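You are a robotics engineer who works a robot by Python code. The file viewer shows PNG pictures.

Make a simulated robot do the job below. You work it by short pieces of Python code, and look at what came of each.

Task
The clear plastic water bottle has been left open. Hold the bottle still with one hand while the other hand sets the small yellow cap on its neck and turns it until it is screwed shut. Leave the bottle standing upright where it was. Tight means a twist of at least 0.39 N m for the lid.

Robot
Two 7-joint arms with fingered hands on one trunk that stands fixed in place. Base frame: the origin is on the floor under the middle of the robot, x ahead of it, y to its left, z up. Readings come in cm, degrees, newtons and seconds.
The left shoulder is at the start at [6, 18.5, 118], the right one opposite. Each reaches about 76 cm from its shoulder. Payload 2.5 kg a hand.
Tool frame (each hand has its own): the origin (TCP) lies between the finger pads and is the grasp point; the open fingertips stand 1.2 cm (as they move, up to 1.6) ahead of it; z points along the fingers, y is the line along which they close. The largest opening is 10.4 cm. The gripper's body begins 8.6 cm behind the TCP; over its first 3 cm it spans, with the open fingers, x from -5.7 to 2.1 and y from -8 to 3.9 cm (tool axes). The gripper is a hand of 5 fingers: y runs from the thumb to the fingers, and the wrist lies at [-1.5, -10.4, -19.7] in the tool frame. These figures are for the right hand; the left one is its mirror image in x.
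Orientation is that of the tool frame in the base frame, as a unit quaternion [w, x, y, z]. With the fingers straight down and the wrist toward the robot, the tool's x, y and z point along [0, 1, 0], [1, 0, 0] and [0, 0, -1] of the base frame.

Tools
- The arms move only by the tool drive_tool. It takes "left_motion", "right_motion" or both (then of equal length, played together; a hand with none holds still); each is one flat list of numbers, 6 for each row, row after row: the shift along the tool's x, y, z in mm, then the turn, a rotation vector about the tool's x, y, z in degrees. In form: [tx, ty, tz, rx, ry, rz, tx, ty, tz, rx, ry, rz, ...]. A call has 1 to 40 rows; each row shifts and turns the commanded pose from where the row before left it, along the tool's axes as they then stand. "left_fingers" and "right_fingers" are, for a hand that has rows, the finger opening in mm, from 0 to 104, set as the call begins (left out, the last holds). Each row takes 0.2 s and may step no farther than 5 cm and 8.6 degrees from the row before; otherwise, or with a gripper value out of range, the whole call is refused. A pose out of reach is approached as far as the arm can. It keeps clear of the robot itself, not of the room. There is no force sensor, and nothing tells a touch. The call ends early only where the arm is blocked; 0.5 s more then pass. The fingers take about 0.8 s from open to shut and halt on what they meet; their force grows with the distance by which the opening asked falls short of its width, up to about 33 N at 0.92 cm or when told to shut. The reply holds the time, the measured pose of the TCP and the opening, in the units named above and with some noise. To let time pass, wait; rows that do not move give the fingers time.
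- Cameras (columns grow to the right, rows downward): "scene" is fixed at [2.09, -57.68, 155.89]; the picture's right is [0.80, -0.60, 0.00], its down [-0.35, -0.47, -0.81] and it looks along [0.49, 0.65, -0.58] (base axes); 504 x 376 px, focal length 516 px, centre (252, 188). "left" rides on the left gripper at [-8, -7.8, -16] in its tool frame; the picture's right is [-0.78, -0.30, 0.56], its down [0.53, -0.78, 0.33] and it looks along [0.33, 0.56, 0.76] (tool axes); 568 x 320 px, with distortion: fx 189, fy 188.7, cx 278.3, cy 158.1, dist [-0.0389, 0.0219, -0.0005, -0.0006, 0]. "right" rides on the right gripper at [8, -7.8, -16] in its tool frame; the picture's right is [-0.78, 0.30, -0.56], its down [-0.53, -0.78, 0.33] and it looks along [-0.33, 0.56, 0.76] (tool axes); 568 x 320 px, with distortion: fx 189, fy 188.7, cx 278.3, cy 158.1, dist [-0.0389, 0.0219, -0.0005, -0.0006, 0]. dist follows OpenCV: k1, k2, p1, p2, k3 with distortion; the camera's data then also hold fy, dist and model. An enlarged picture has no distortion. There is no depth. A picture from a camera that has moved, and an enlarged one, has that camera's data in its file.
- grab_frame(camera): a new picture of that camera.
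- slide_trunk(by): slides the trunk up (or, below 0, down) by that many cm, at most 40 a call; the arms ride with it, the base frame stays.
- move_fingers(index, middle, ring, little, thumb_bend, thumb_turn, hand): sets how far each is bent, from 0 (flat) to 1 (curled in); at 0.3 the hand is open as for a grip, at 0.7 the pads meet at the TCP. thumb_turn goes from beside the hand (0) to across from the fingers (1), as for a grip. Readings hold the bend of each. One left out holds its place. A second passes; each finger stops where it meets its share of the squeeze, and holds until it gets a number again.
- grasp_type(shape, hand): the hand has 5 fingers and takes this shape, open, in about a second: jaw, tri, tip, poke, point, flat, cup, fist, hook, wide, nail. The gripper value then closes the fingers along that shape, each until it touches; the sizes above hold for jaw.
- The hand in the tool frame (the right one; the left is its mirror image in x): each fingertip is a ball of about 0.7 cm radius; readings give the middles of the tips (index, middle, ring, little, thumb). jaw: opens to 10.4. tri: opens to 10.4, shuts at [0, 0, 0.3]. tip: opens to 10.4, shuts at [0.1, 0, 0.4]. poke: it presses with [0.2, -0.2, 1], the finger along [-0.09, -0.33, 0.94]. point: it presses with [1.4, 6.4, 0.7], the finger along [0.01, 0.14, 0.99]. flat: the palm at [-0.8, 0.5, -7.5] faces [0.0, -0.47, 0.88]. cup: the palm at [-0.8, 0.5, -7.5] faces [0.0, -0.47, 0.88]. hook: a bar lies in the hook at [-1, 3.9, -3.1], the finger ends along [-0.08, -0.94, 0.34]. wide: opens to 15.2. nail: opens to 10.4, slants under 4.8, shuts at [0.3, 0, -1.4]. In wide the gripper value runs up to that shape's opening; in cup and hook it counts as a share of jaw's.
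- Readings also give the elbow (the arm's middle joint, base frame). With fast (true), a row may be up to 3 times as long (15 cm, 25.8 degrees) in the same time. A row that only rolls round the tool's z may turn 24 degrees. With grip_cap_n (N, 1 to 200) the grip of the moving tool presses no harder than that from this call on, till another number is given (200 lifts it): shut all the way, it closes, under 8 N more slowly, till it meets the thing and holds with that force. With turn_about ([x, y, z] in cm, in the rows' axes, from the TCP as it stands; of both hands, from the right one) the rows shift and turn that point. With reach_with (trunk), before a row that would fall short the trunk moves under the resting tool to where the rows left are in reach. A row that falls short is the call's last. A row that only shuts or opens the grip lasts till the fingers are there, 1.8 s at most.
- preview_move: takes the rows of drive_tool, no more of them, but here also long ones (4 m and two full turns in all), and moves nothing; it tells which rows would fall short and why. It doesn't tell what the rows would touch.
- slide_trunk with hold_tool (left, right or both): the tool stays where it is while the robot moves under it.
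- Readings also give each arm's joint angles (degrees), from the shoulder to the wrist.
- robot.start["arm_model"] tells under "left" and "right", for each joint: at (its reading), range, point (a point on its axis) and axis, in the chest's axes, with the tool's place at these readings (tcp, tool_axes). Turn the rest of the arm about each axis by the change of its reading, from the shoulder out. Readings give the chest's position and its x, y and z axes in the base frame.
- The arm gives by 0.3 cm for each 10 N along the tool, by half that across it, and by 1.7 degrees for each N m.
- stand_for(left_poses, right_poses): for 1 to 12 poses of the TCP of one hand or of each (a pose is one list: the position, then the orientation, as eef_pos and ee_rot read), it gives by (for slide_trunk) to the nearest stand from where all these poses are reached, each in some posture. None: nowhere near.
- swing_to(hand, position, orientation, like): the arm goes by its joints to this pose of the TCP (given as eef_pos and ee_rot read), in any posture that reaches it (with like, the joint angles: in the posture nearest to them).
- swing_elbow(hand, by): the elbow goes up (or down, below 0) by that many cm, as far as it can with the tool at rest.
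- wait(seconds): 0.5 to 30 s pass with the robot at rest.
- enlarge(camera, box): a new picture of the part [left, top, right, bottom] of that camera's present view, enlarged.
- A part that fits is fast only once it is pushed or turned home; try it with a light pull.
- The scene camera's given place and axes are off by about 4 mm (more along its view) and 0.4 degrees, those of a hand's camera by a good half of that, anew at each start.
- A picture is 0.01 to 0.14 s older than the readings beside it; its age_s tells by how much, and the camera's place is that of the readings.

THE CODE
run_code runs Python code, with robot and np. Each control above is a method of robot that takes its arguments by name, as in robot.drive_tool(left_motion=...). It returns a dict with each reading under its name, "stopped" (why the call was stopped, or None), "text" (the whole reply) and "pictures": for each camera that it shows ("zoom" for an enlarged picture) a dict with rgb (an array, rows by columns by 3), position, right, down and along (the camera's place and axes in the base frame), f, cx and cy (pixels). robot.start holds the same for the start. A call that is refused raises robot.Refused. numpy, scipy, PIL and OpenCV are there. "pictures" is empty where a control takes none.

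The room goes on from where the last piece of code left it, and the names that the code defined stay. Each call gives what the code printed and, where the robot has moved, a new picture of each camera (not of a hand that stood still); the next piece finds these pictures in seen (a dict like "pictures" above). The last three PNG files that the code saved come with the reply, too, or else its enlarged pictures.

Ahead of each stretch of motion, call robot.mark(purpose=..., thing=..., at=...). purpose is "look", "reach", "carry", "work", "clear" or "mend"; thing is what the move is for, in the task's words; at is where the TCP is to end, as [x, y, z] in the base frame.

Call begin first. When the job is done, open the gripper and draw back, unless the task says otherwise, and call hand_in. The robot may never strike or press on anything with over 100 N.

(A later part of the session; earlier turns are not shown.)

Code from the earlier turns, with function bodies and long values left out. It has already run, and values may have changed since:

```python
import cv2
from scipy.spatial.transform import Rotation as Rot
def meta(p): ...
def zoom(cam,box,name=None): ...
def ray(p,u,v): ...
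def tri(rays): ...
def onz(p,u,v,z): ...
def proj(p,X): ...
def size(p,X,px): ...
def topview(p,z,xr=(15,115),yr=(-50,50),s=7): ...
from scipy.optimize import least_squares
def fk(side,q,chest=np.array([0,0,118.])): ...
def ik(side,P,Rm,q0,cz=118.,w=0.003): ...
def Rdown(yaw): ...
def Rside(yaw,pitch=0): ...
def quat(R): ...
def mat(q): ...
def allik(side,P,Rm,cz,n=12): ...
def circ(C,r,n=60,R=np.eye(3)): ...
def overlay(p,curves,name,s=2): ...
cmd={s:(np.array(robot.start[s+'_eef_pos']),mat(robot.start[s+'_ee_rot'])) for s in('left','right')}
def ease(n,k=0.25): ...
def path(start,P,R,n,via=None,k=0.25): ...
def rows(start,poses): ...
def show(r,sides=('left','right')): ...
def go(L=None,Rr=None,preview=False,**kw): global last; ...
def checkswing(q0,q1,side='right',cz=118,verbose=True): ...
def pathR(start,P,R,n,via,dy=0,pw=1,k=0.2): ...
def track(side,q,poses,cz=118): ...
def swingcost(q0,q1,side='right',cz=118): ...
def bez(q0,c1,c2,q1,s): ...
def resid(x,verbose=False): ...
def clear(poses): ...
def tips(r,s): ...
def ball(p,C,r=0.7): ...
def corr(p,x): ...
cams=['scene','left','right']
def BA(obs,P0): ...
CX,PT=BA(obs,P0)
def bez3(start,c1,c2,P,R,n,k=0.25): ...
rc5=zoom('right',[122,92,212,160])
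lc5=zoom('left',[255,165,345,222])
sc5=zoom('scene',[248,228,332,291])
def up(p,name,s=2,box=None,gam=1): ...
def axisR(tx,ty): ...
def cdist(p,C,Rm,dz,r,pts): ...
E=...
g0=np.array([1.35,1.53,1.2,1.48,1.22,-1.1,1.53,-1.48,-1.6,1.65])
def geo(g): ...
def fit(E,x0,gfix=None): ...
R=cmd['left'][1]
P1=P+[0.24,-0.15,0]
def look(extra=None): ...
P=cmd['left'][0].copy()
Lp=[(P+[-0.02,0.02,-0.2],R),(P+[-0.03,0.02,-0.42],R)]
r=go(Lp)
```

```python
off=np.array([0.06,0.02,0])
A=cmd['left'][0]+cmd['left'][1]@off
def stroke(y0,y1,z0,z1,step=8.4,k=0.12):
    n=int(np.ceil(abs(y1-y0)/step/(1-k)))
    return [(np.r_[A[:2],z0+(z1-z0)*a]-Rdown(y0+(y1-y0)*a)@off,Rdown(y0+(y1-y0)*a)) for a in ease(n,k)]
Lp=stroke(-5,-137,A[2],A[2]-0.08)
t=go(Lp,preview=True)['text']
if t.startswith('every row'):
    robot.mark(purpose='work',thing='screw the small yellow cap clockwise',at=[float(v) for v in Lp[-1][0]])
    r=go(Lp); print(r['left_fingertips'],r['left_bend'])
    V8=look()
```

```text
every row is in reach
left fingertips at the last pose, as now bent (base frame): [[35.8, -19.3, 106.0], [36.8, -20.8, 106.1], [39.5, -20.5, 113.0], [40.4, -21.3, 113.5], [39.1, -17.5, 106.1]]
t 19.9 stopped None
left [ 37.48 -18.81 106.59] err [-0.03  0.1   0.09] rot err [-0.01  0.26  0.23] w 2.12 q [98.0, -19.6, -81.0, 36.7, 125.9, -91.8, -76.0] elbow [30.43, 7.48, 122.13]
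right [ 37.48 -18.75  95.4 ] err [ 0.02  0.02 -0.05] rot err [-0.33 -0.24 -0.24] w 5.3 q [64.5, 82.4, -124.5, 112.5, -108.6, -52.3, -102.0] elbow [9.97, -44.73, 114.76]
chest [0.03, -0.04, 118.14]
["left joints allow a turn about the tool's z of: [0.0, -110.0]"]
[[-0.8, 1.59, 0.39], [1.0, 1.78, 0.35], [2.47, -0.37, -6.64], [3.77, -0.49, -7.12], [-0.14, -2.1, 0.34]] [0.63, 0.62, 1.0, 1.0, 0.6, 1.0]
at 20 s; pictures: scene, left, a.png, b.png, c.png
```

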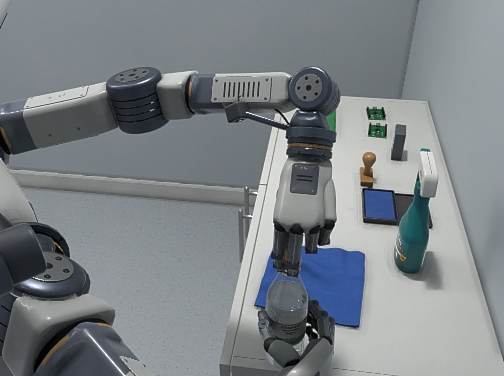

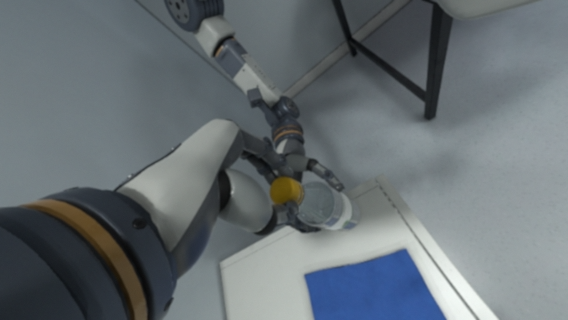

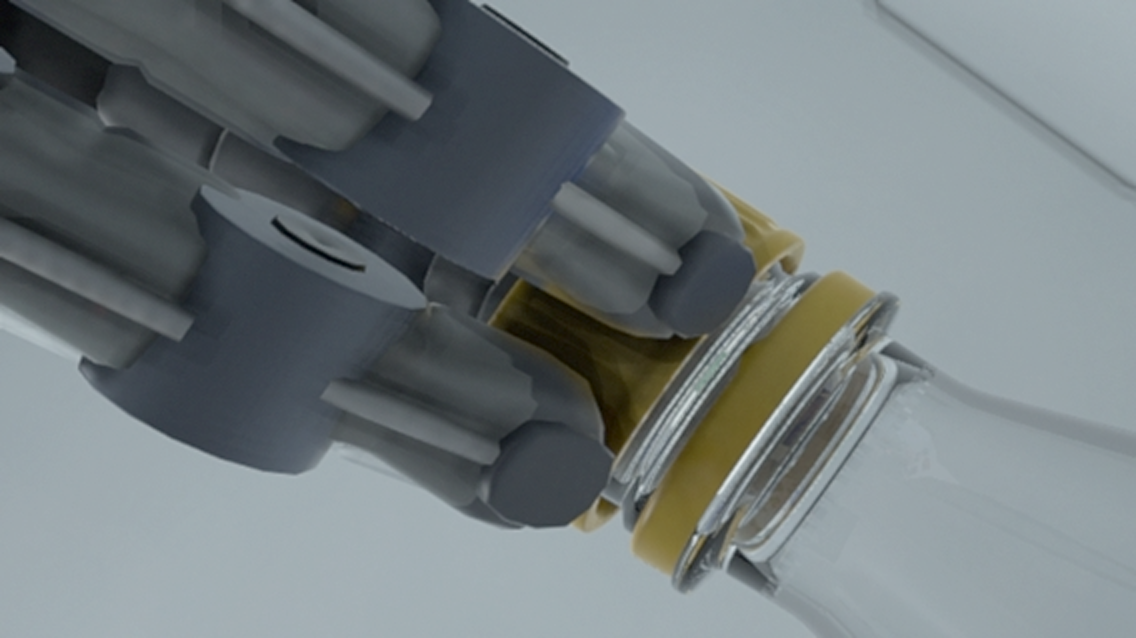

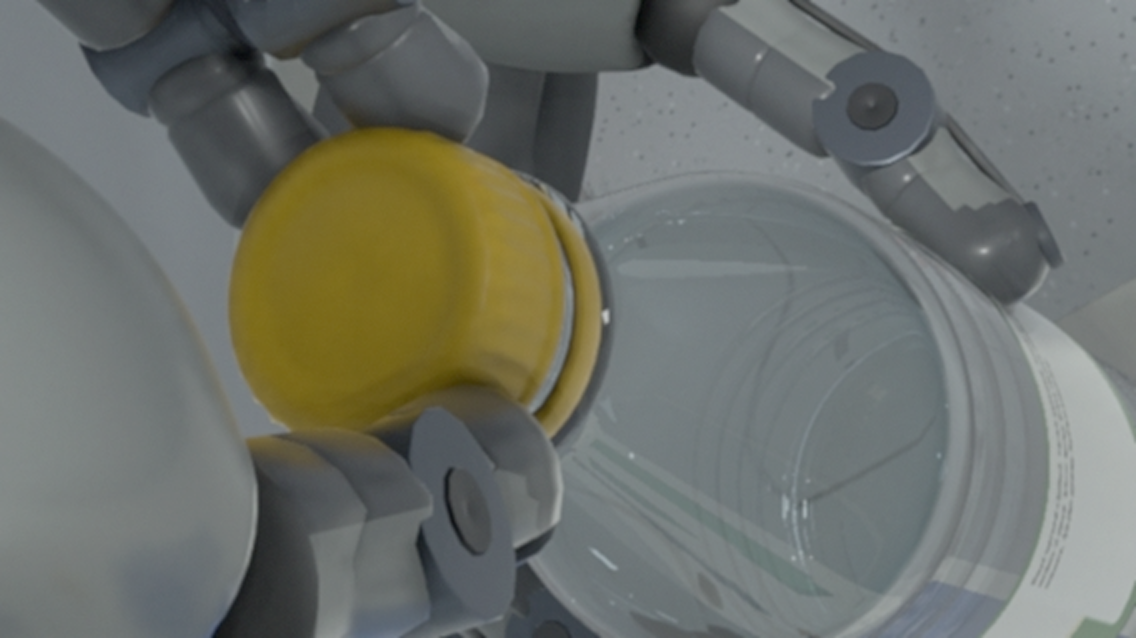

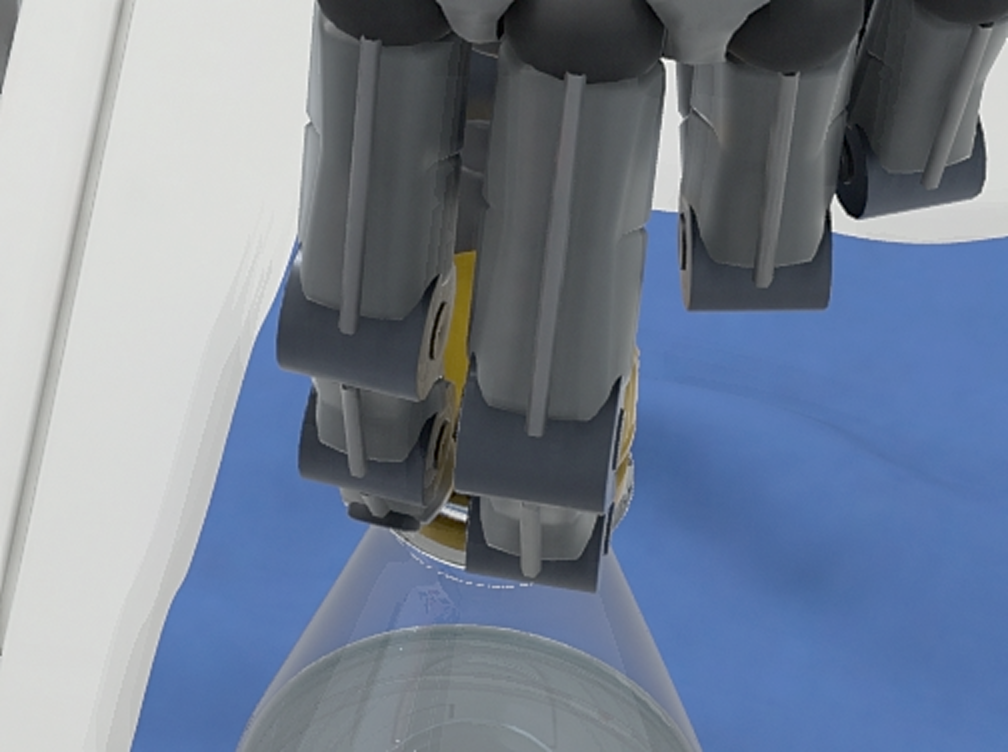

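```python
def back(y0,y1,z,n=11):
    P0=cmd['left'][0]; out=[cmd['left']]
    s=ease(n,0.25)
    for a in s[:-1]: out.append((P0,Rdown(y0+(y1-y0)*a)))
    out.append((np.r_[A[:2],z]-Rdown(y1)@off,Rdown(y1)))
    return out
Lp=back(-137,-3,106.52)
rw=np.array(rows(cmd['left'],Lp)).reshape(-1,6); print(rw)
t=go(Lp,preview=True)['text']
if t.startswith('every row'):
    robot.mark(purpose='work',thing='regrip the small yellow cap for the next turn',at=[float(v) for v in Lp[-1][0]])
    r=go(Lp,left_fingers=54); print(r['left_fingertips'],r['left_bend'])
    V9=look()
```

```text
[[  0.     0.     0.     0.     0.     0.  ]
 [  0.     0.     0.     0.     0.    -2.94]
 [  0.     0.     0.     0.     0.    -8.84]
 [  0.     0.     0.     0.     0.   -14.72]
 [  0.     0.     0.     0.     0.   -16.2 ]
 [  0.     0.     0.     0.     0.   -16.2 ]
 [  0.     0.     0.     0.     0.   -16.2 ]
 [  0.     0.     0.     0.     0.   -16.2 ]
 [  0.     0.     0.     0.     0.   -16.2 ]
 [  0.     0.     0.     0.     0.   -14.72]
 [  0.     0.     0.     0.     0.    -8.84]
 [ -1.15   0.15  -0.2    0.     0.    -2.94]]
every row is in reach
left fingertips at the last pose, as now bent (base frame): [[39.1, -20.0, 106.0], [39.4, -18.2, 106.1], [37.3, -16.5, 113.0], [37.2, -15.3, 113.5], [35.4, -19.0, 106.1]]
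t 23.5 stopped None
left [ 37.52 -19.15 106.4 ] err [ 0.01 -0.12 -0.12] rot err [-0.25 -0.07 -0.08] w 5.42 q [112.5, -16.3, -91.9, 84.3, 75.5, -88.8, 98.4] elbow [29.36, 9.03, 128.08]
right [ 37.51 -18.72  95.38] err [ 0.05  0.05 -0.07] rot err [-0.31 -0.12 -0.12] w 5.27 q [62.2, 82.2, -122.3, 112.2, -108.9, -52.3, -101.9] elbow [9.97, -44.73, 114.76]
chest [-0.03, 0.03, 118.45]
["left joints allow a turn about the tool's z of: [130.0, -10.0]"]
[[-0.85, 3.46, 0.43], [0.94, 3.44, 0.38], [2.5, -0.67, -5.62], [3.59, -0.89, -6.22], [0.05, -3.51, 0.33]] [0.49, 0.49, 0.95, 0.96, 0.49, 1.0]
at 24 s; pictures: scene, left, a.png, b.png, c.png
```

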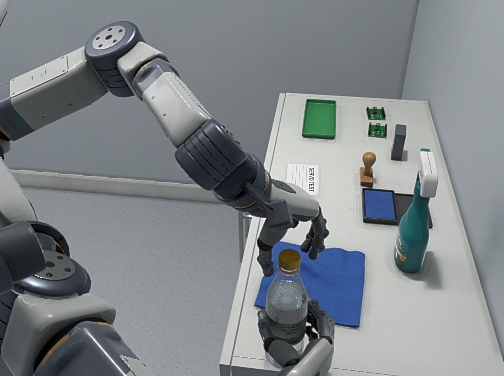

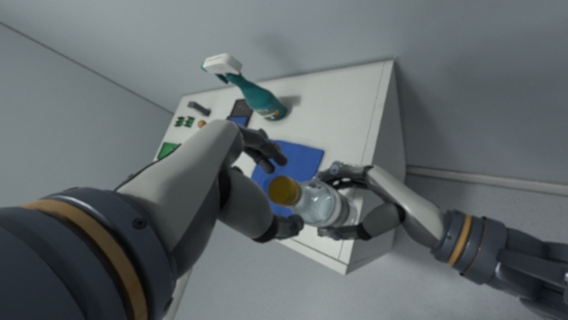

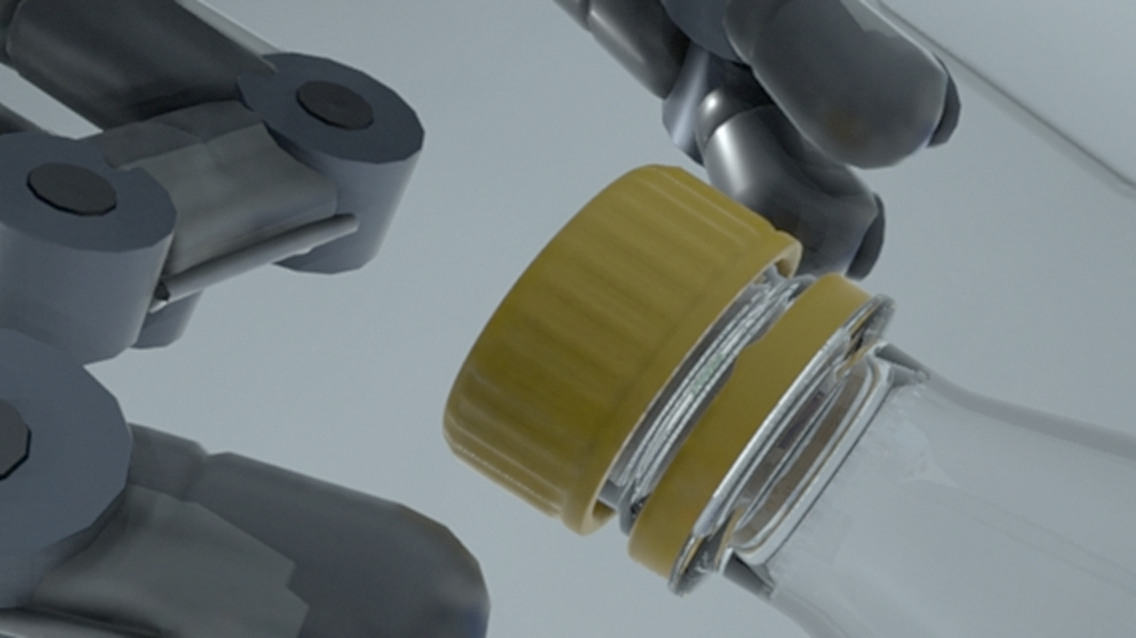

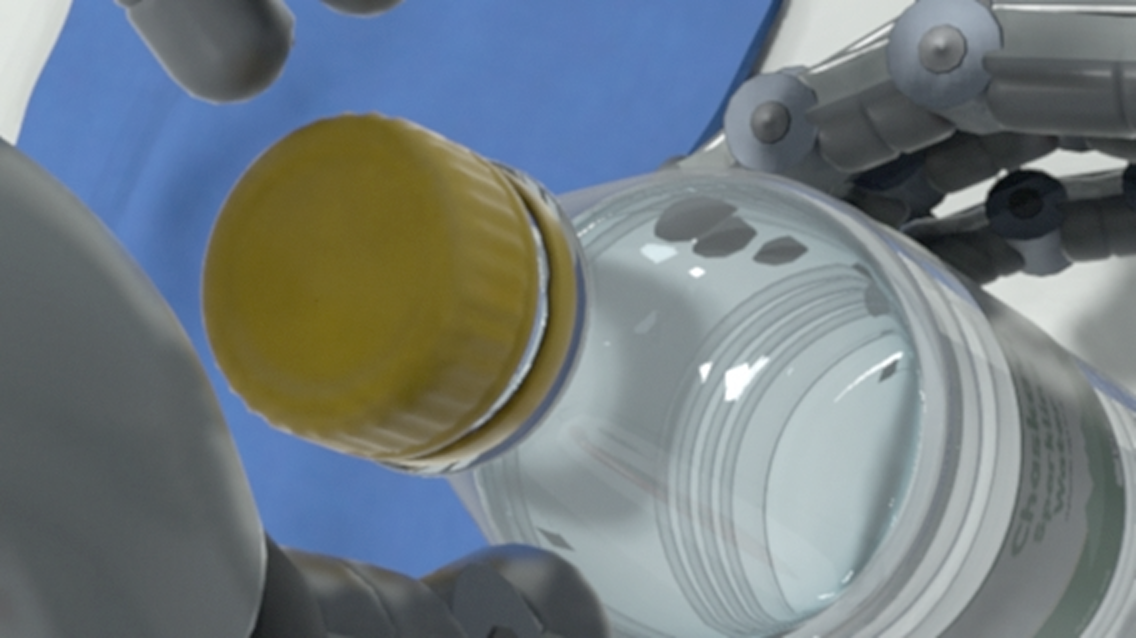

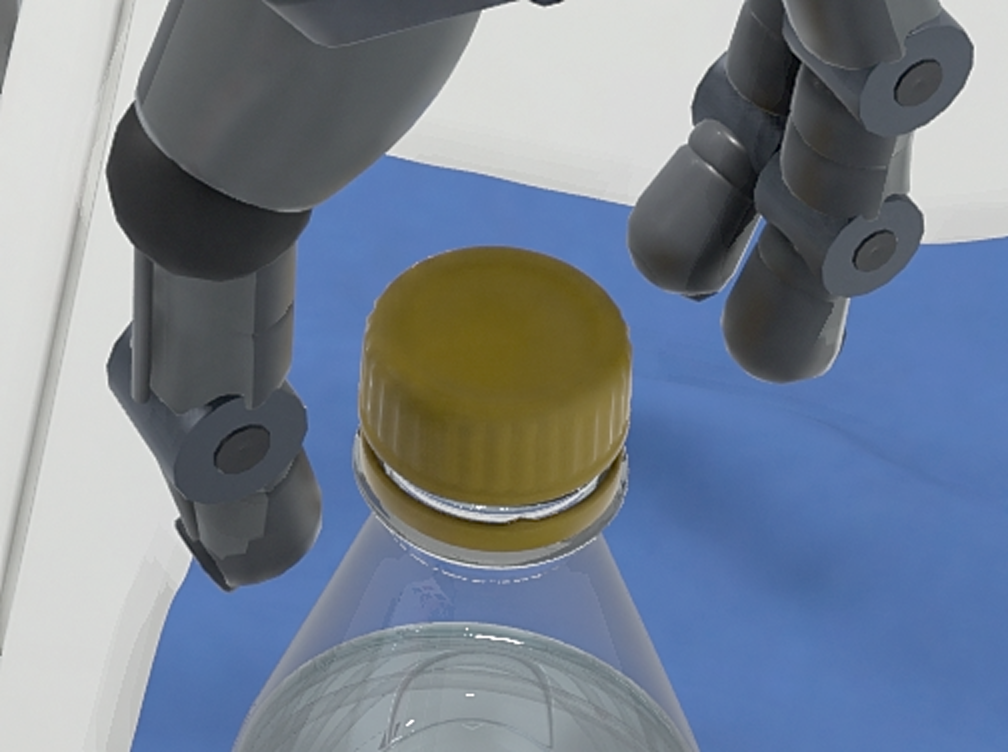

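```python
off=np.array([0.0,0.0,0]); A=np.array([37.56,-18.90,106.6])
robot.mark(purpose='work',thing='screw the small yellow cap clockwise',at=[37.56,-18.9,106.5])
Lp=[(A.copy(),Rdown(-3))]*2
r=go(Lp,[cmd['right']]*2,left_fingers=0,right_fingers=0,grip_cap_n=28)
for s in('left','right'): print(r[s+'_fingertips'],r[s+'_bend'])
V10=look()
```

```text
t 24.4 stopped None
left [ 37.61 -18.9  106.46] err [ 0.05  0.   -0.14] rot err [-0.17 -0.16 -0.16] w 3.57 q [112.6, -15.8, -91.8, 84.9, 75.6, -88.8, 98.3] elbow [29.54, 9.22, 127.83]
right [ 37.45 -18.77  95.49] err [-0.01 -0.    0.04] rot err [-0.35 -0.35 -0.12] w 4.72 q [62.2, 82.1, -122.3, 112.1, -108.9, -52.4, -101.9] elbow [10.34, -44.98, 114.86]
chest [-0.02, 0.03, 118.45]
["left joints allow a turn about the tool's z of: [130.0, -10.0]", "right joints allow a turn about the tool's z of: [30.0, -120.0]"]
[[-0.91, 2.27, 0.46], [0.91, 2.43, 0.41], [2.5, -0.67, -5.62], [3.59, -0.89, -6.22], [-0.01, -2.65, 0.36]] [0.58, 0.57, 0.95, 0.96, 0.54, 1.0]
[[0.62, 3.34, 0.37], [-1.15, 3.36, 0.36], [-2.76, 3.57, 0.08], [-4.37, 3.23, -1.3], [-0.01, -3.37, 0.35]] [0.49, 0.49, 0.49, 0.53, 0.55, 1.0]
at 25 s; pictures: scene, right, left, a.png, b.png, c.png
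```

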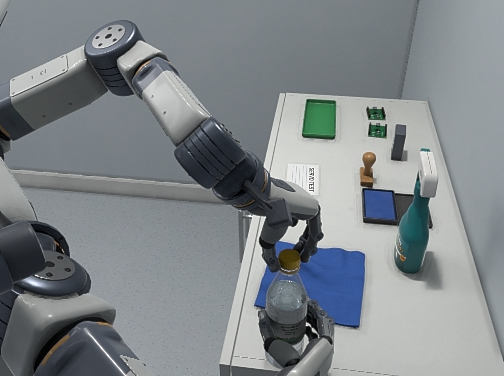

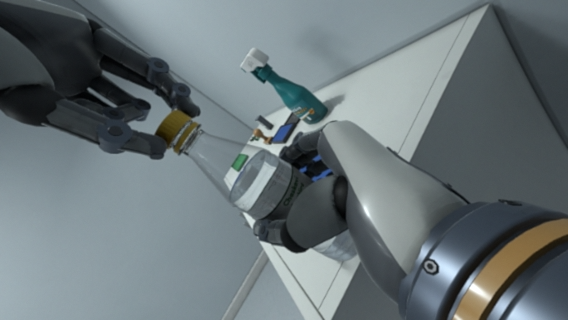

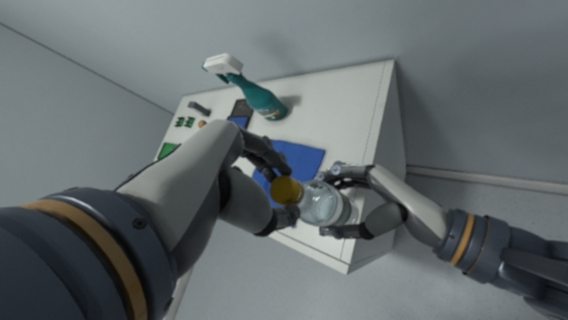

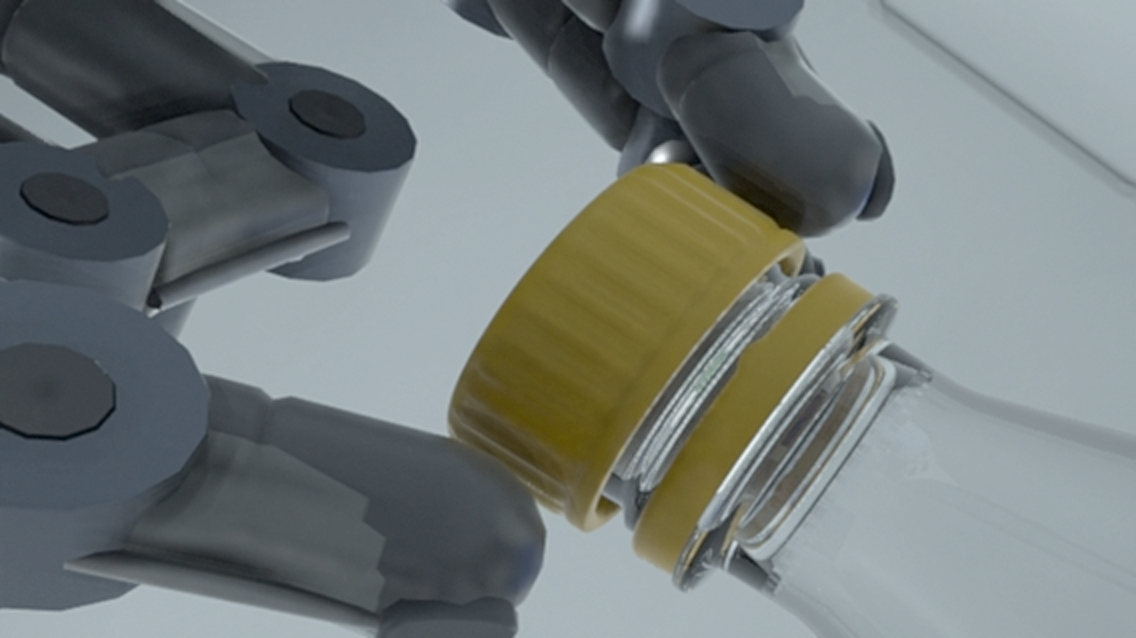

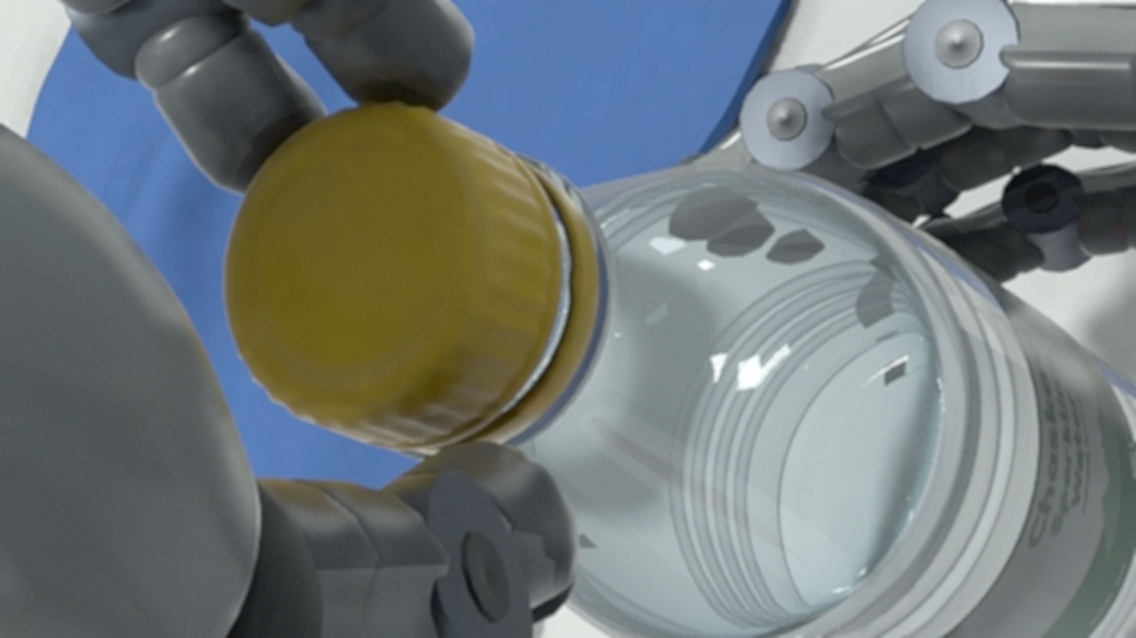

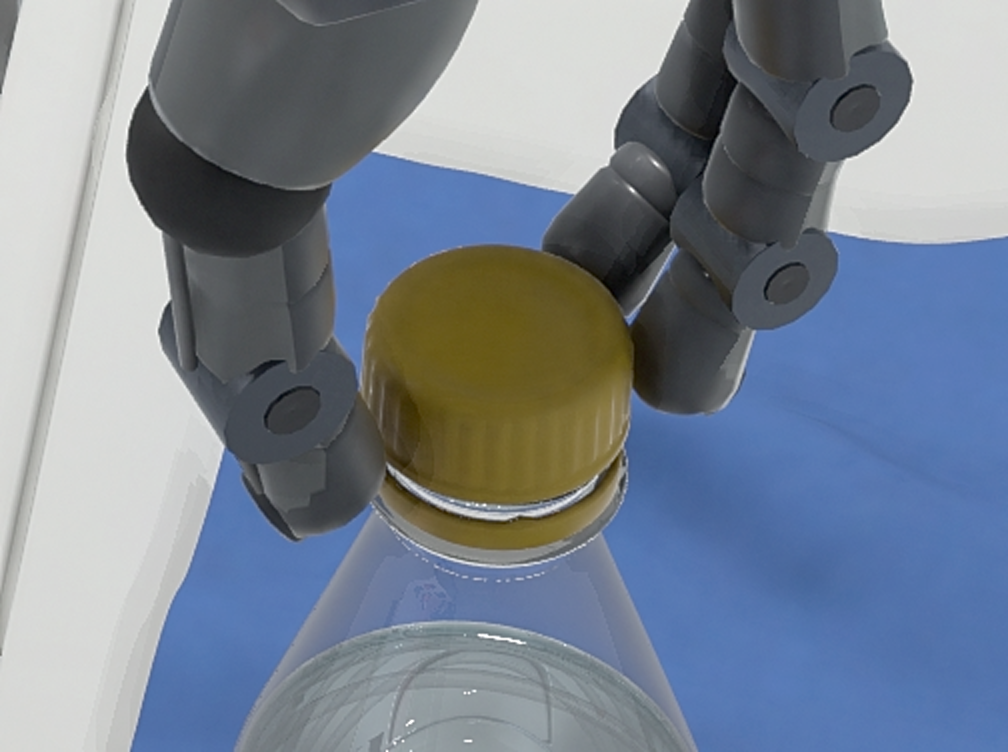

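```python
robot.mark(purpose='work',thing='screw the small yellow cap clockwise',at=[37.56,-18.9,106.4])
Lp=[cmd['left']]+stroke(-3,-137,106.6,106.36)
t=go(Lp,preview=True)['text']
if t.startswith('every row'):
    r=go(Lp,left_fingers=0); print(r['left_fingertips'],r['left_bend'])
    V11=look()
```

```text
every row is in reach
left fingertips at the last pose, as now bent (base frame): [[35.6, -19.5, 105.8], [36.7, -20.9, 105.9], [39.8, -20.3, 111.9], [40.7, -20.9, 112.5], [39.3, -17.3, 106.0]]
t 29.2 stopped None
left [ 37.66 -18.95 106.46] err [ 0.1  -0.05  0.1 ] rot err [0.   0.   0.48] w 1.93 q [98.0, -19.7, -82.8, 36.5, 127.3, -90.9, -76.7] elbow [30.49, 7.77, 122.07]
right [ 37.41 -18.73  95.48] err [-0.05  0.04  0.03] rot err [-0.36 -0.06 -0.53] w 4.57 q [62.4, 82.0, -122.8, 112.3, -108.1, -52.6, -102.8] elbow [10.5, -45.15, 114.94]
chest [-0.07, -0.03, 118.41]
["left joints allow a turn about the tool's z of: [0.0, -110.0]"]
[[-0.76, 1.7, 0.53], [1.01, 1.66, 0.25], [2.55, -0.4, -6.56], [3.69, -0.57, -6.98], [-0.24, -2.03, 0.27]] [0.61, 0.63, 1.0, 1.0, 0.59, 1.0]
at 29 s; pictures: scene, left, a.png, b.png, c.png
```

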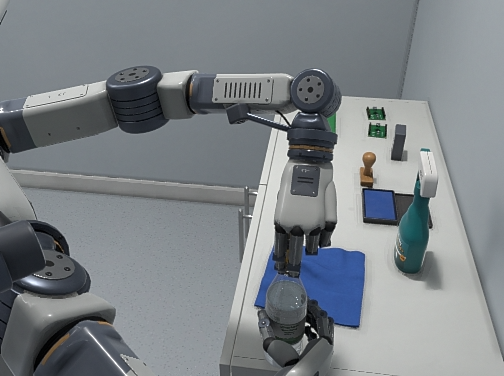

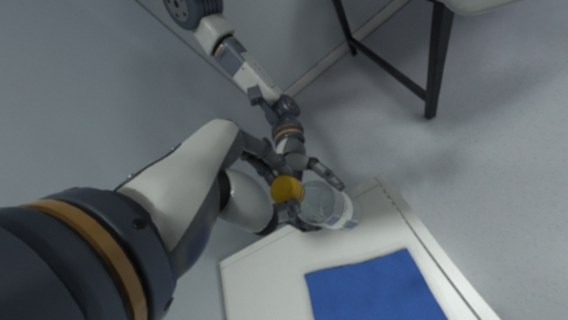

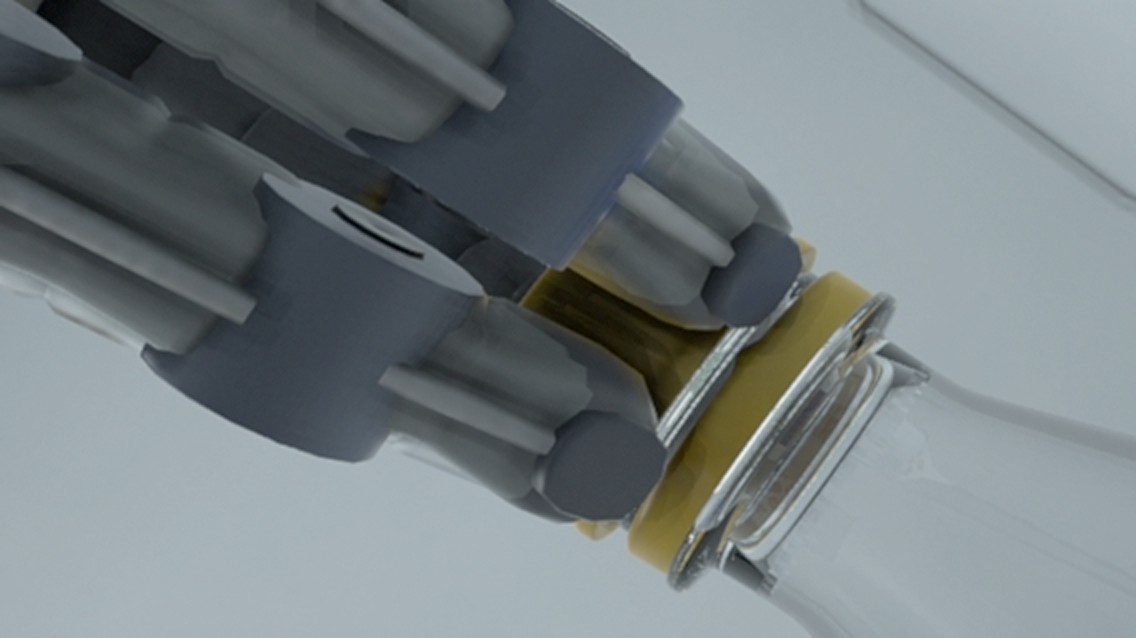

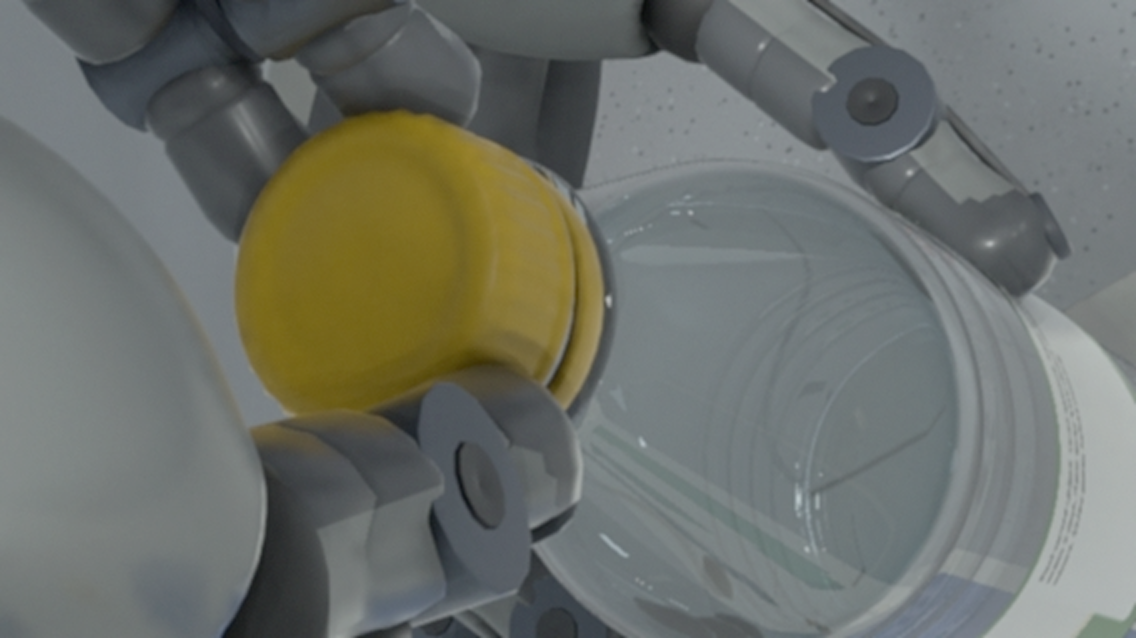

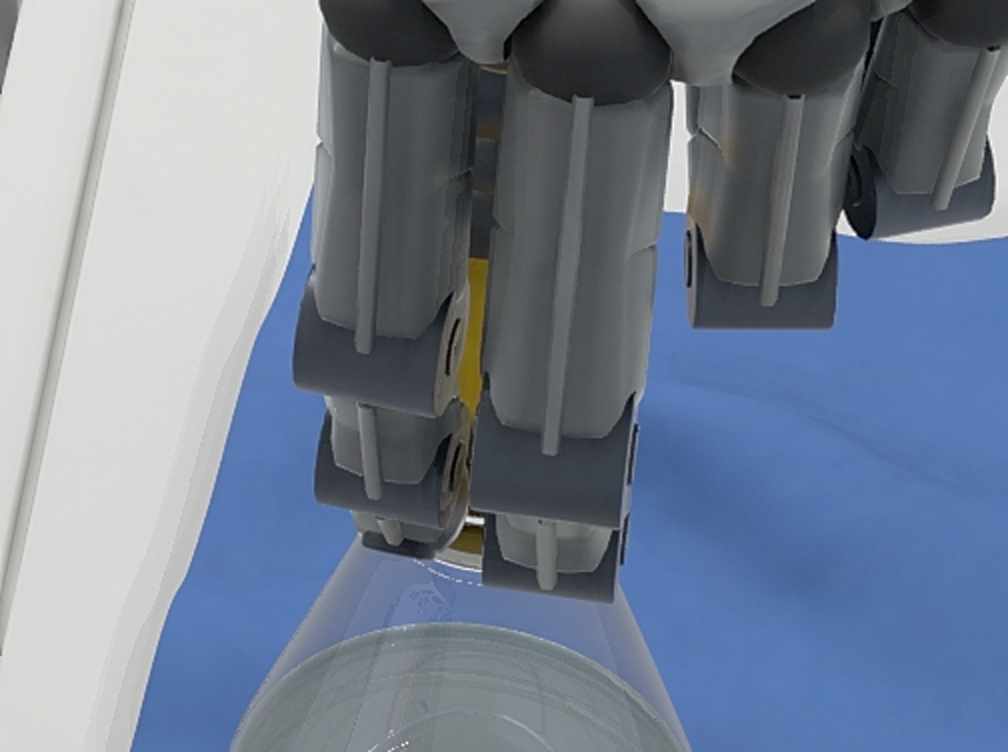

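```python
G11=robot.grab_frame(camera='right')['pictures']['right']
Lp=back(-137,-3,106.52)
t=go(Lp,preview=True)['text']
if t.startswith('every row'):
    robot.mark(purpose='work',thing='regrip the small yellow cap for the next turn',at=[float(v) for v in Lp[-1][0]])
    r=go(Lp,left_fingers=52); print(r['left_fingertips'],r['left_bend'])
    V12=look(); G12=robot.grab_frame(camera='right')['pictures']['right']
```

```text
every row is in reach
left fingertips at the last pose, as now bent (base frame): [[39.2, -19.8, 106.0], [39.2, -18.0, 106.2], [37.3, -16.4, 113.1], [37.2, -15.2, 113.5], [35.6, -19.1, 106.2]]
t 32.8 stopped None
left [ 37.55 -18.99 106.51] err [-0.01 -0.09 -0.01] rot err [-0.17 -0.32  0.08] w 5.24 q [114.0, -16.2, -93.3, 84.6, 77.0, -87.4, 99.0] elbow [29.34, 9.18, 128.74]
right [ 37.42 -18.75  95.48] err [-0.04  0.02  0.03] rot err [-0.33 -0.24 -0.01] w 4.57 q [62.5, 81.9, -122.8, 111.9, -108.8, -52.6, -102.0] elbow [10.47, -45.31, 114.75]
chest [-0.06, -0.03, 118.43]
["left joints allow a turn about the tool's z of: [130.0, -10.0]"]
[[-0.8, 3.28, 0.43], [0.88, 3.32, 0.4], [2.52, -0.69, -5.62], [3.58, -0.78, -6.22], [0.06, -3.35, 0.32]] [0.5, 0.5, 0.95, 0.97, 0.5, 1.0]
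at 33 s; pictures: scene, left, a.png, b.png, c.png
```

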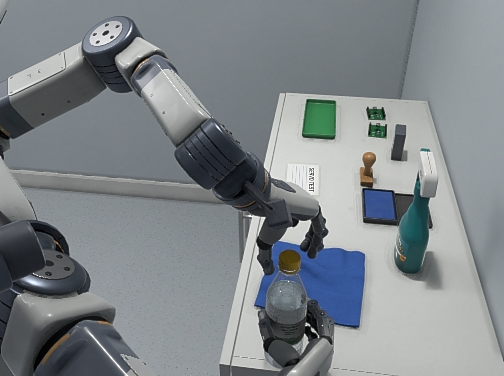

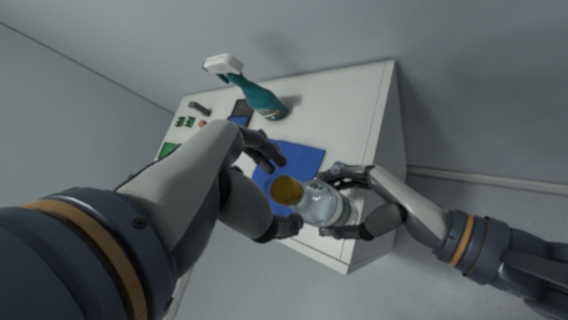

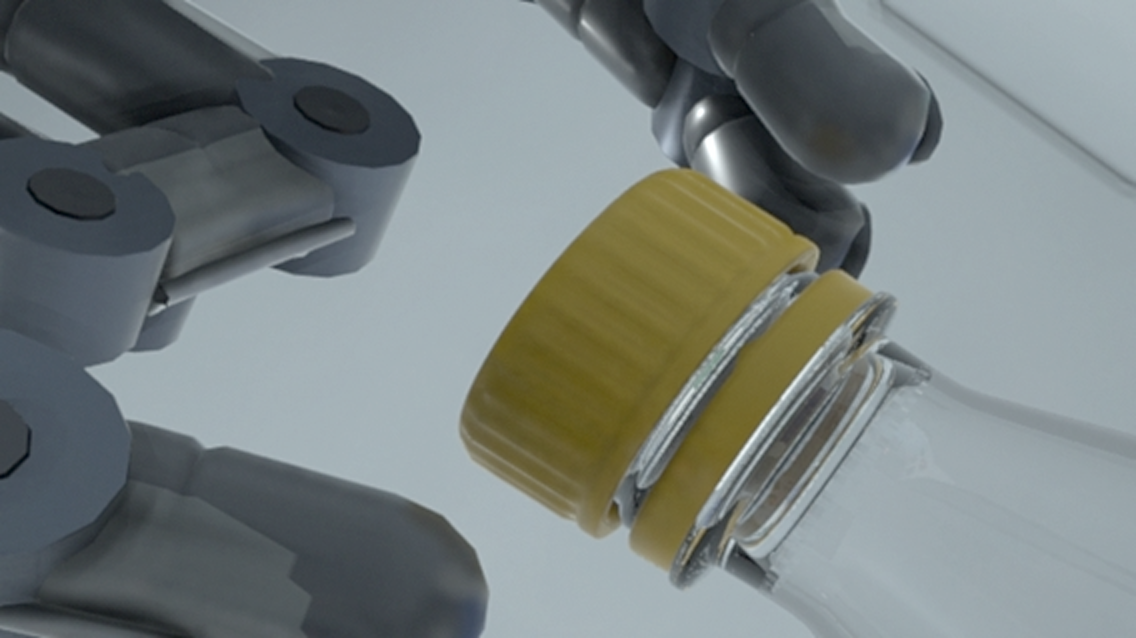

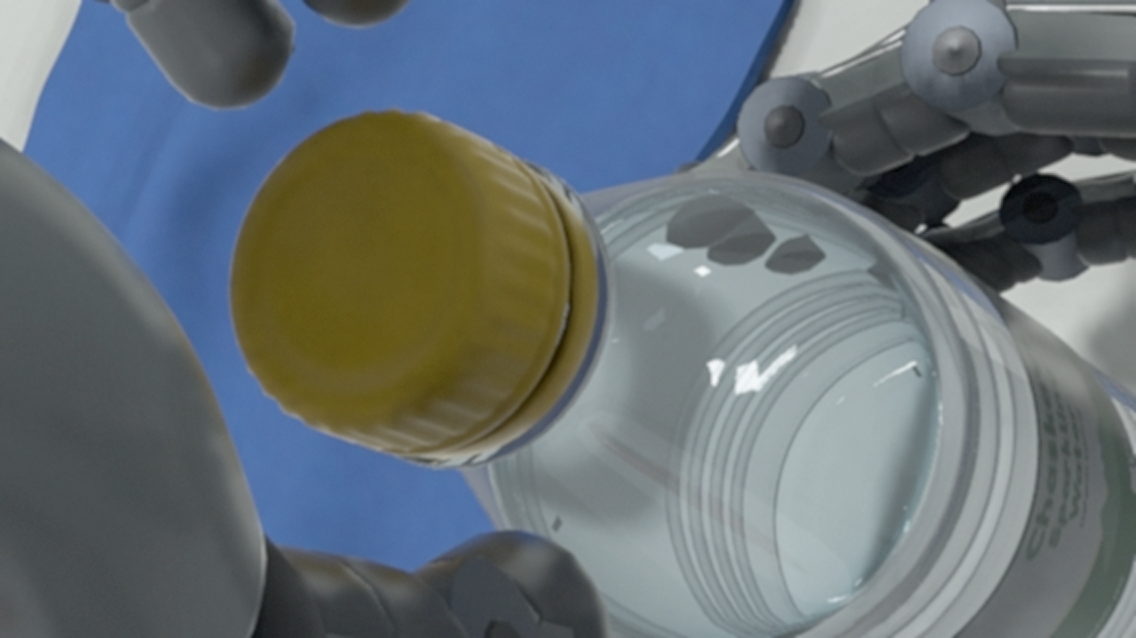

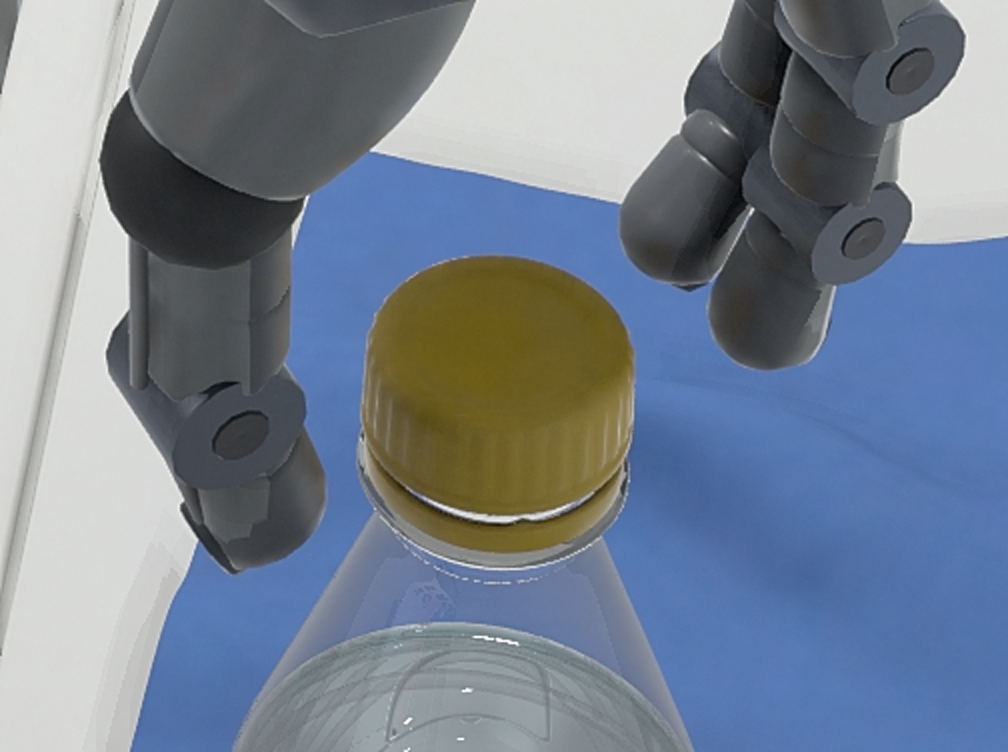

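```python
def camrot(p0,p1):
    g0_=cv2.cvtColor(p0['rgb'],cv2.COLOR_RGB2GRAY);g1=cv2.cvtColor(p1['rgb'],cv2.COLOR_RGB2GRAY)
    m=np.zeros(g0_.shape,'u1'); m[0:130,225:568]=255; m[95:135,290:400]=0; m[100:200,420:568]=255
    f0=cv2.goodFeaturesToTrack(g0_,60,0.02,5,mask=m)
    f1,st,_=cv2.calcOpticalFlowPyrLK(g0_,g1,f0,None,winSize=(13,13),maxLevel=1)
    a=np.array([ray(p0,*u)[1] for u in f0[st[:,0]==1,0]]); b=np.array([ray(p0,*u)[1] for u in f1[st[:,0]==1,0]])
    s=least_squares(lambda x:(Rot.from_rotvec(np.radians(x)).apply(b)-a).ravel()*189,np.zeros(3),loss='cauchy',f_scale=0.15)
    return s.x,len(a)
print('right hand turn under load at end of stroke 2',camrot(G12,G11))
robot.mark(purpose='work',thing='screw the small yellow cap tight',at=[37.56,-18.9,106.4])
r=go([cmd['left']],left_fingers=0,grip_cap_n=200); print(r['left_fingertips'],r['left_bend'])
G13=robot.grab_frame(camera='right')['pictures']['right']; print('after grip',camrot(G12,G13))
V13=look()
Lp=stroke(-3,-53,106.52,106.43,k=0.2)
r=go(Lp); print(r['left_fingertips'],r['left_bend'])
G14=robot.grab_frame(camera='right')['pictures']['right']; print('after turn',camrot(G12,G14))
V14=look()
```

```text
right hand turn under load at end of stroke 2 (array([-0.02,  0.02, -0.25]), 30)
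t 34.5 stopped None
left [ 37.57 -18.97 106.46] err [ 0.01 -0.07 -0.06] rot err [-0.17 -0.16 -0.08] w 2.5 q [114.0, -16.2, -93.4, 84.6, 77.0, -87.3, 98.9] elbow [29.34, 9.18, 128.74]
right [ 37.41 -18.75  95.48] err [-0.05  0.02  0.03] rot err [-0.33 -0.24 -0.01] w 4.57 q [62.5, 81.9, -122.8, 112.0, -108.8, -52.6, -102.0] elbow [10.22, -45.0, 114.87]
chest [-0.05, -0.03, 118.42]
["left joints allow a turn about the tool's z of: [130.0, -10.0]"]
[[-0.96, 1.73, 0.31], [0.91, 1.81, 0.39], [2.55, -0.64, -5.7], [3.58, -0.83, -6.4], [-0.19, -2.07, 0.24]] [0.62, 0.62, 0.96, 0.98, 0.59, 1.0]
after grip (array([-0.,  0., -0.]), 30)
t 36.5 stopped None
left [ 37.62 -18.88 106.31] err [ 0.06  0.02 -0.12] rot err [ 0.18 -0.18  0.92] w 2.0 q [105.7, -0.5, -89.3, 92.8, 79.1, -63.1, 47.7] elbow [32.23, 16.2, 125.79]
right [ 37.47 -18.78  95.56] err [ 0.01 -0.01  0.11] rot err [-0.31 -0.12 -0.93] w 4.5 q [62.3, 82.2, -122.8, 112.6, -107.7, -52.7, -103.2] elbow [10.32, -44.8, 115.07]
chest [-0.0, 0.08, 118.3]
["left joints allow a turn about the tool's z of: [80.0, -60.0]"]
[[-0.57, 1.84, 0.41], [0.83, 1.4, 0.25], [2.59, -0.5, -6.47], [3.71, -0.56, -7.1], [-1.09, -1.74, 0.24]] [0.61, 0.66, 1.0, 1.0, 0.6, 0.96]
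after turn (array([-0.04, -0.12, -0.62]), 30)
at 36 s; pictures: scene, left, a.png, b.png, c.png
```

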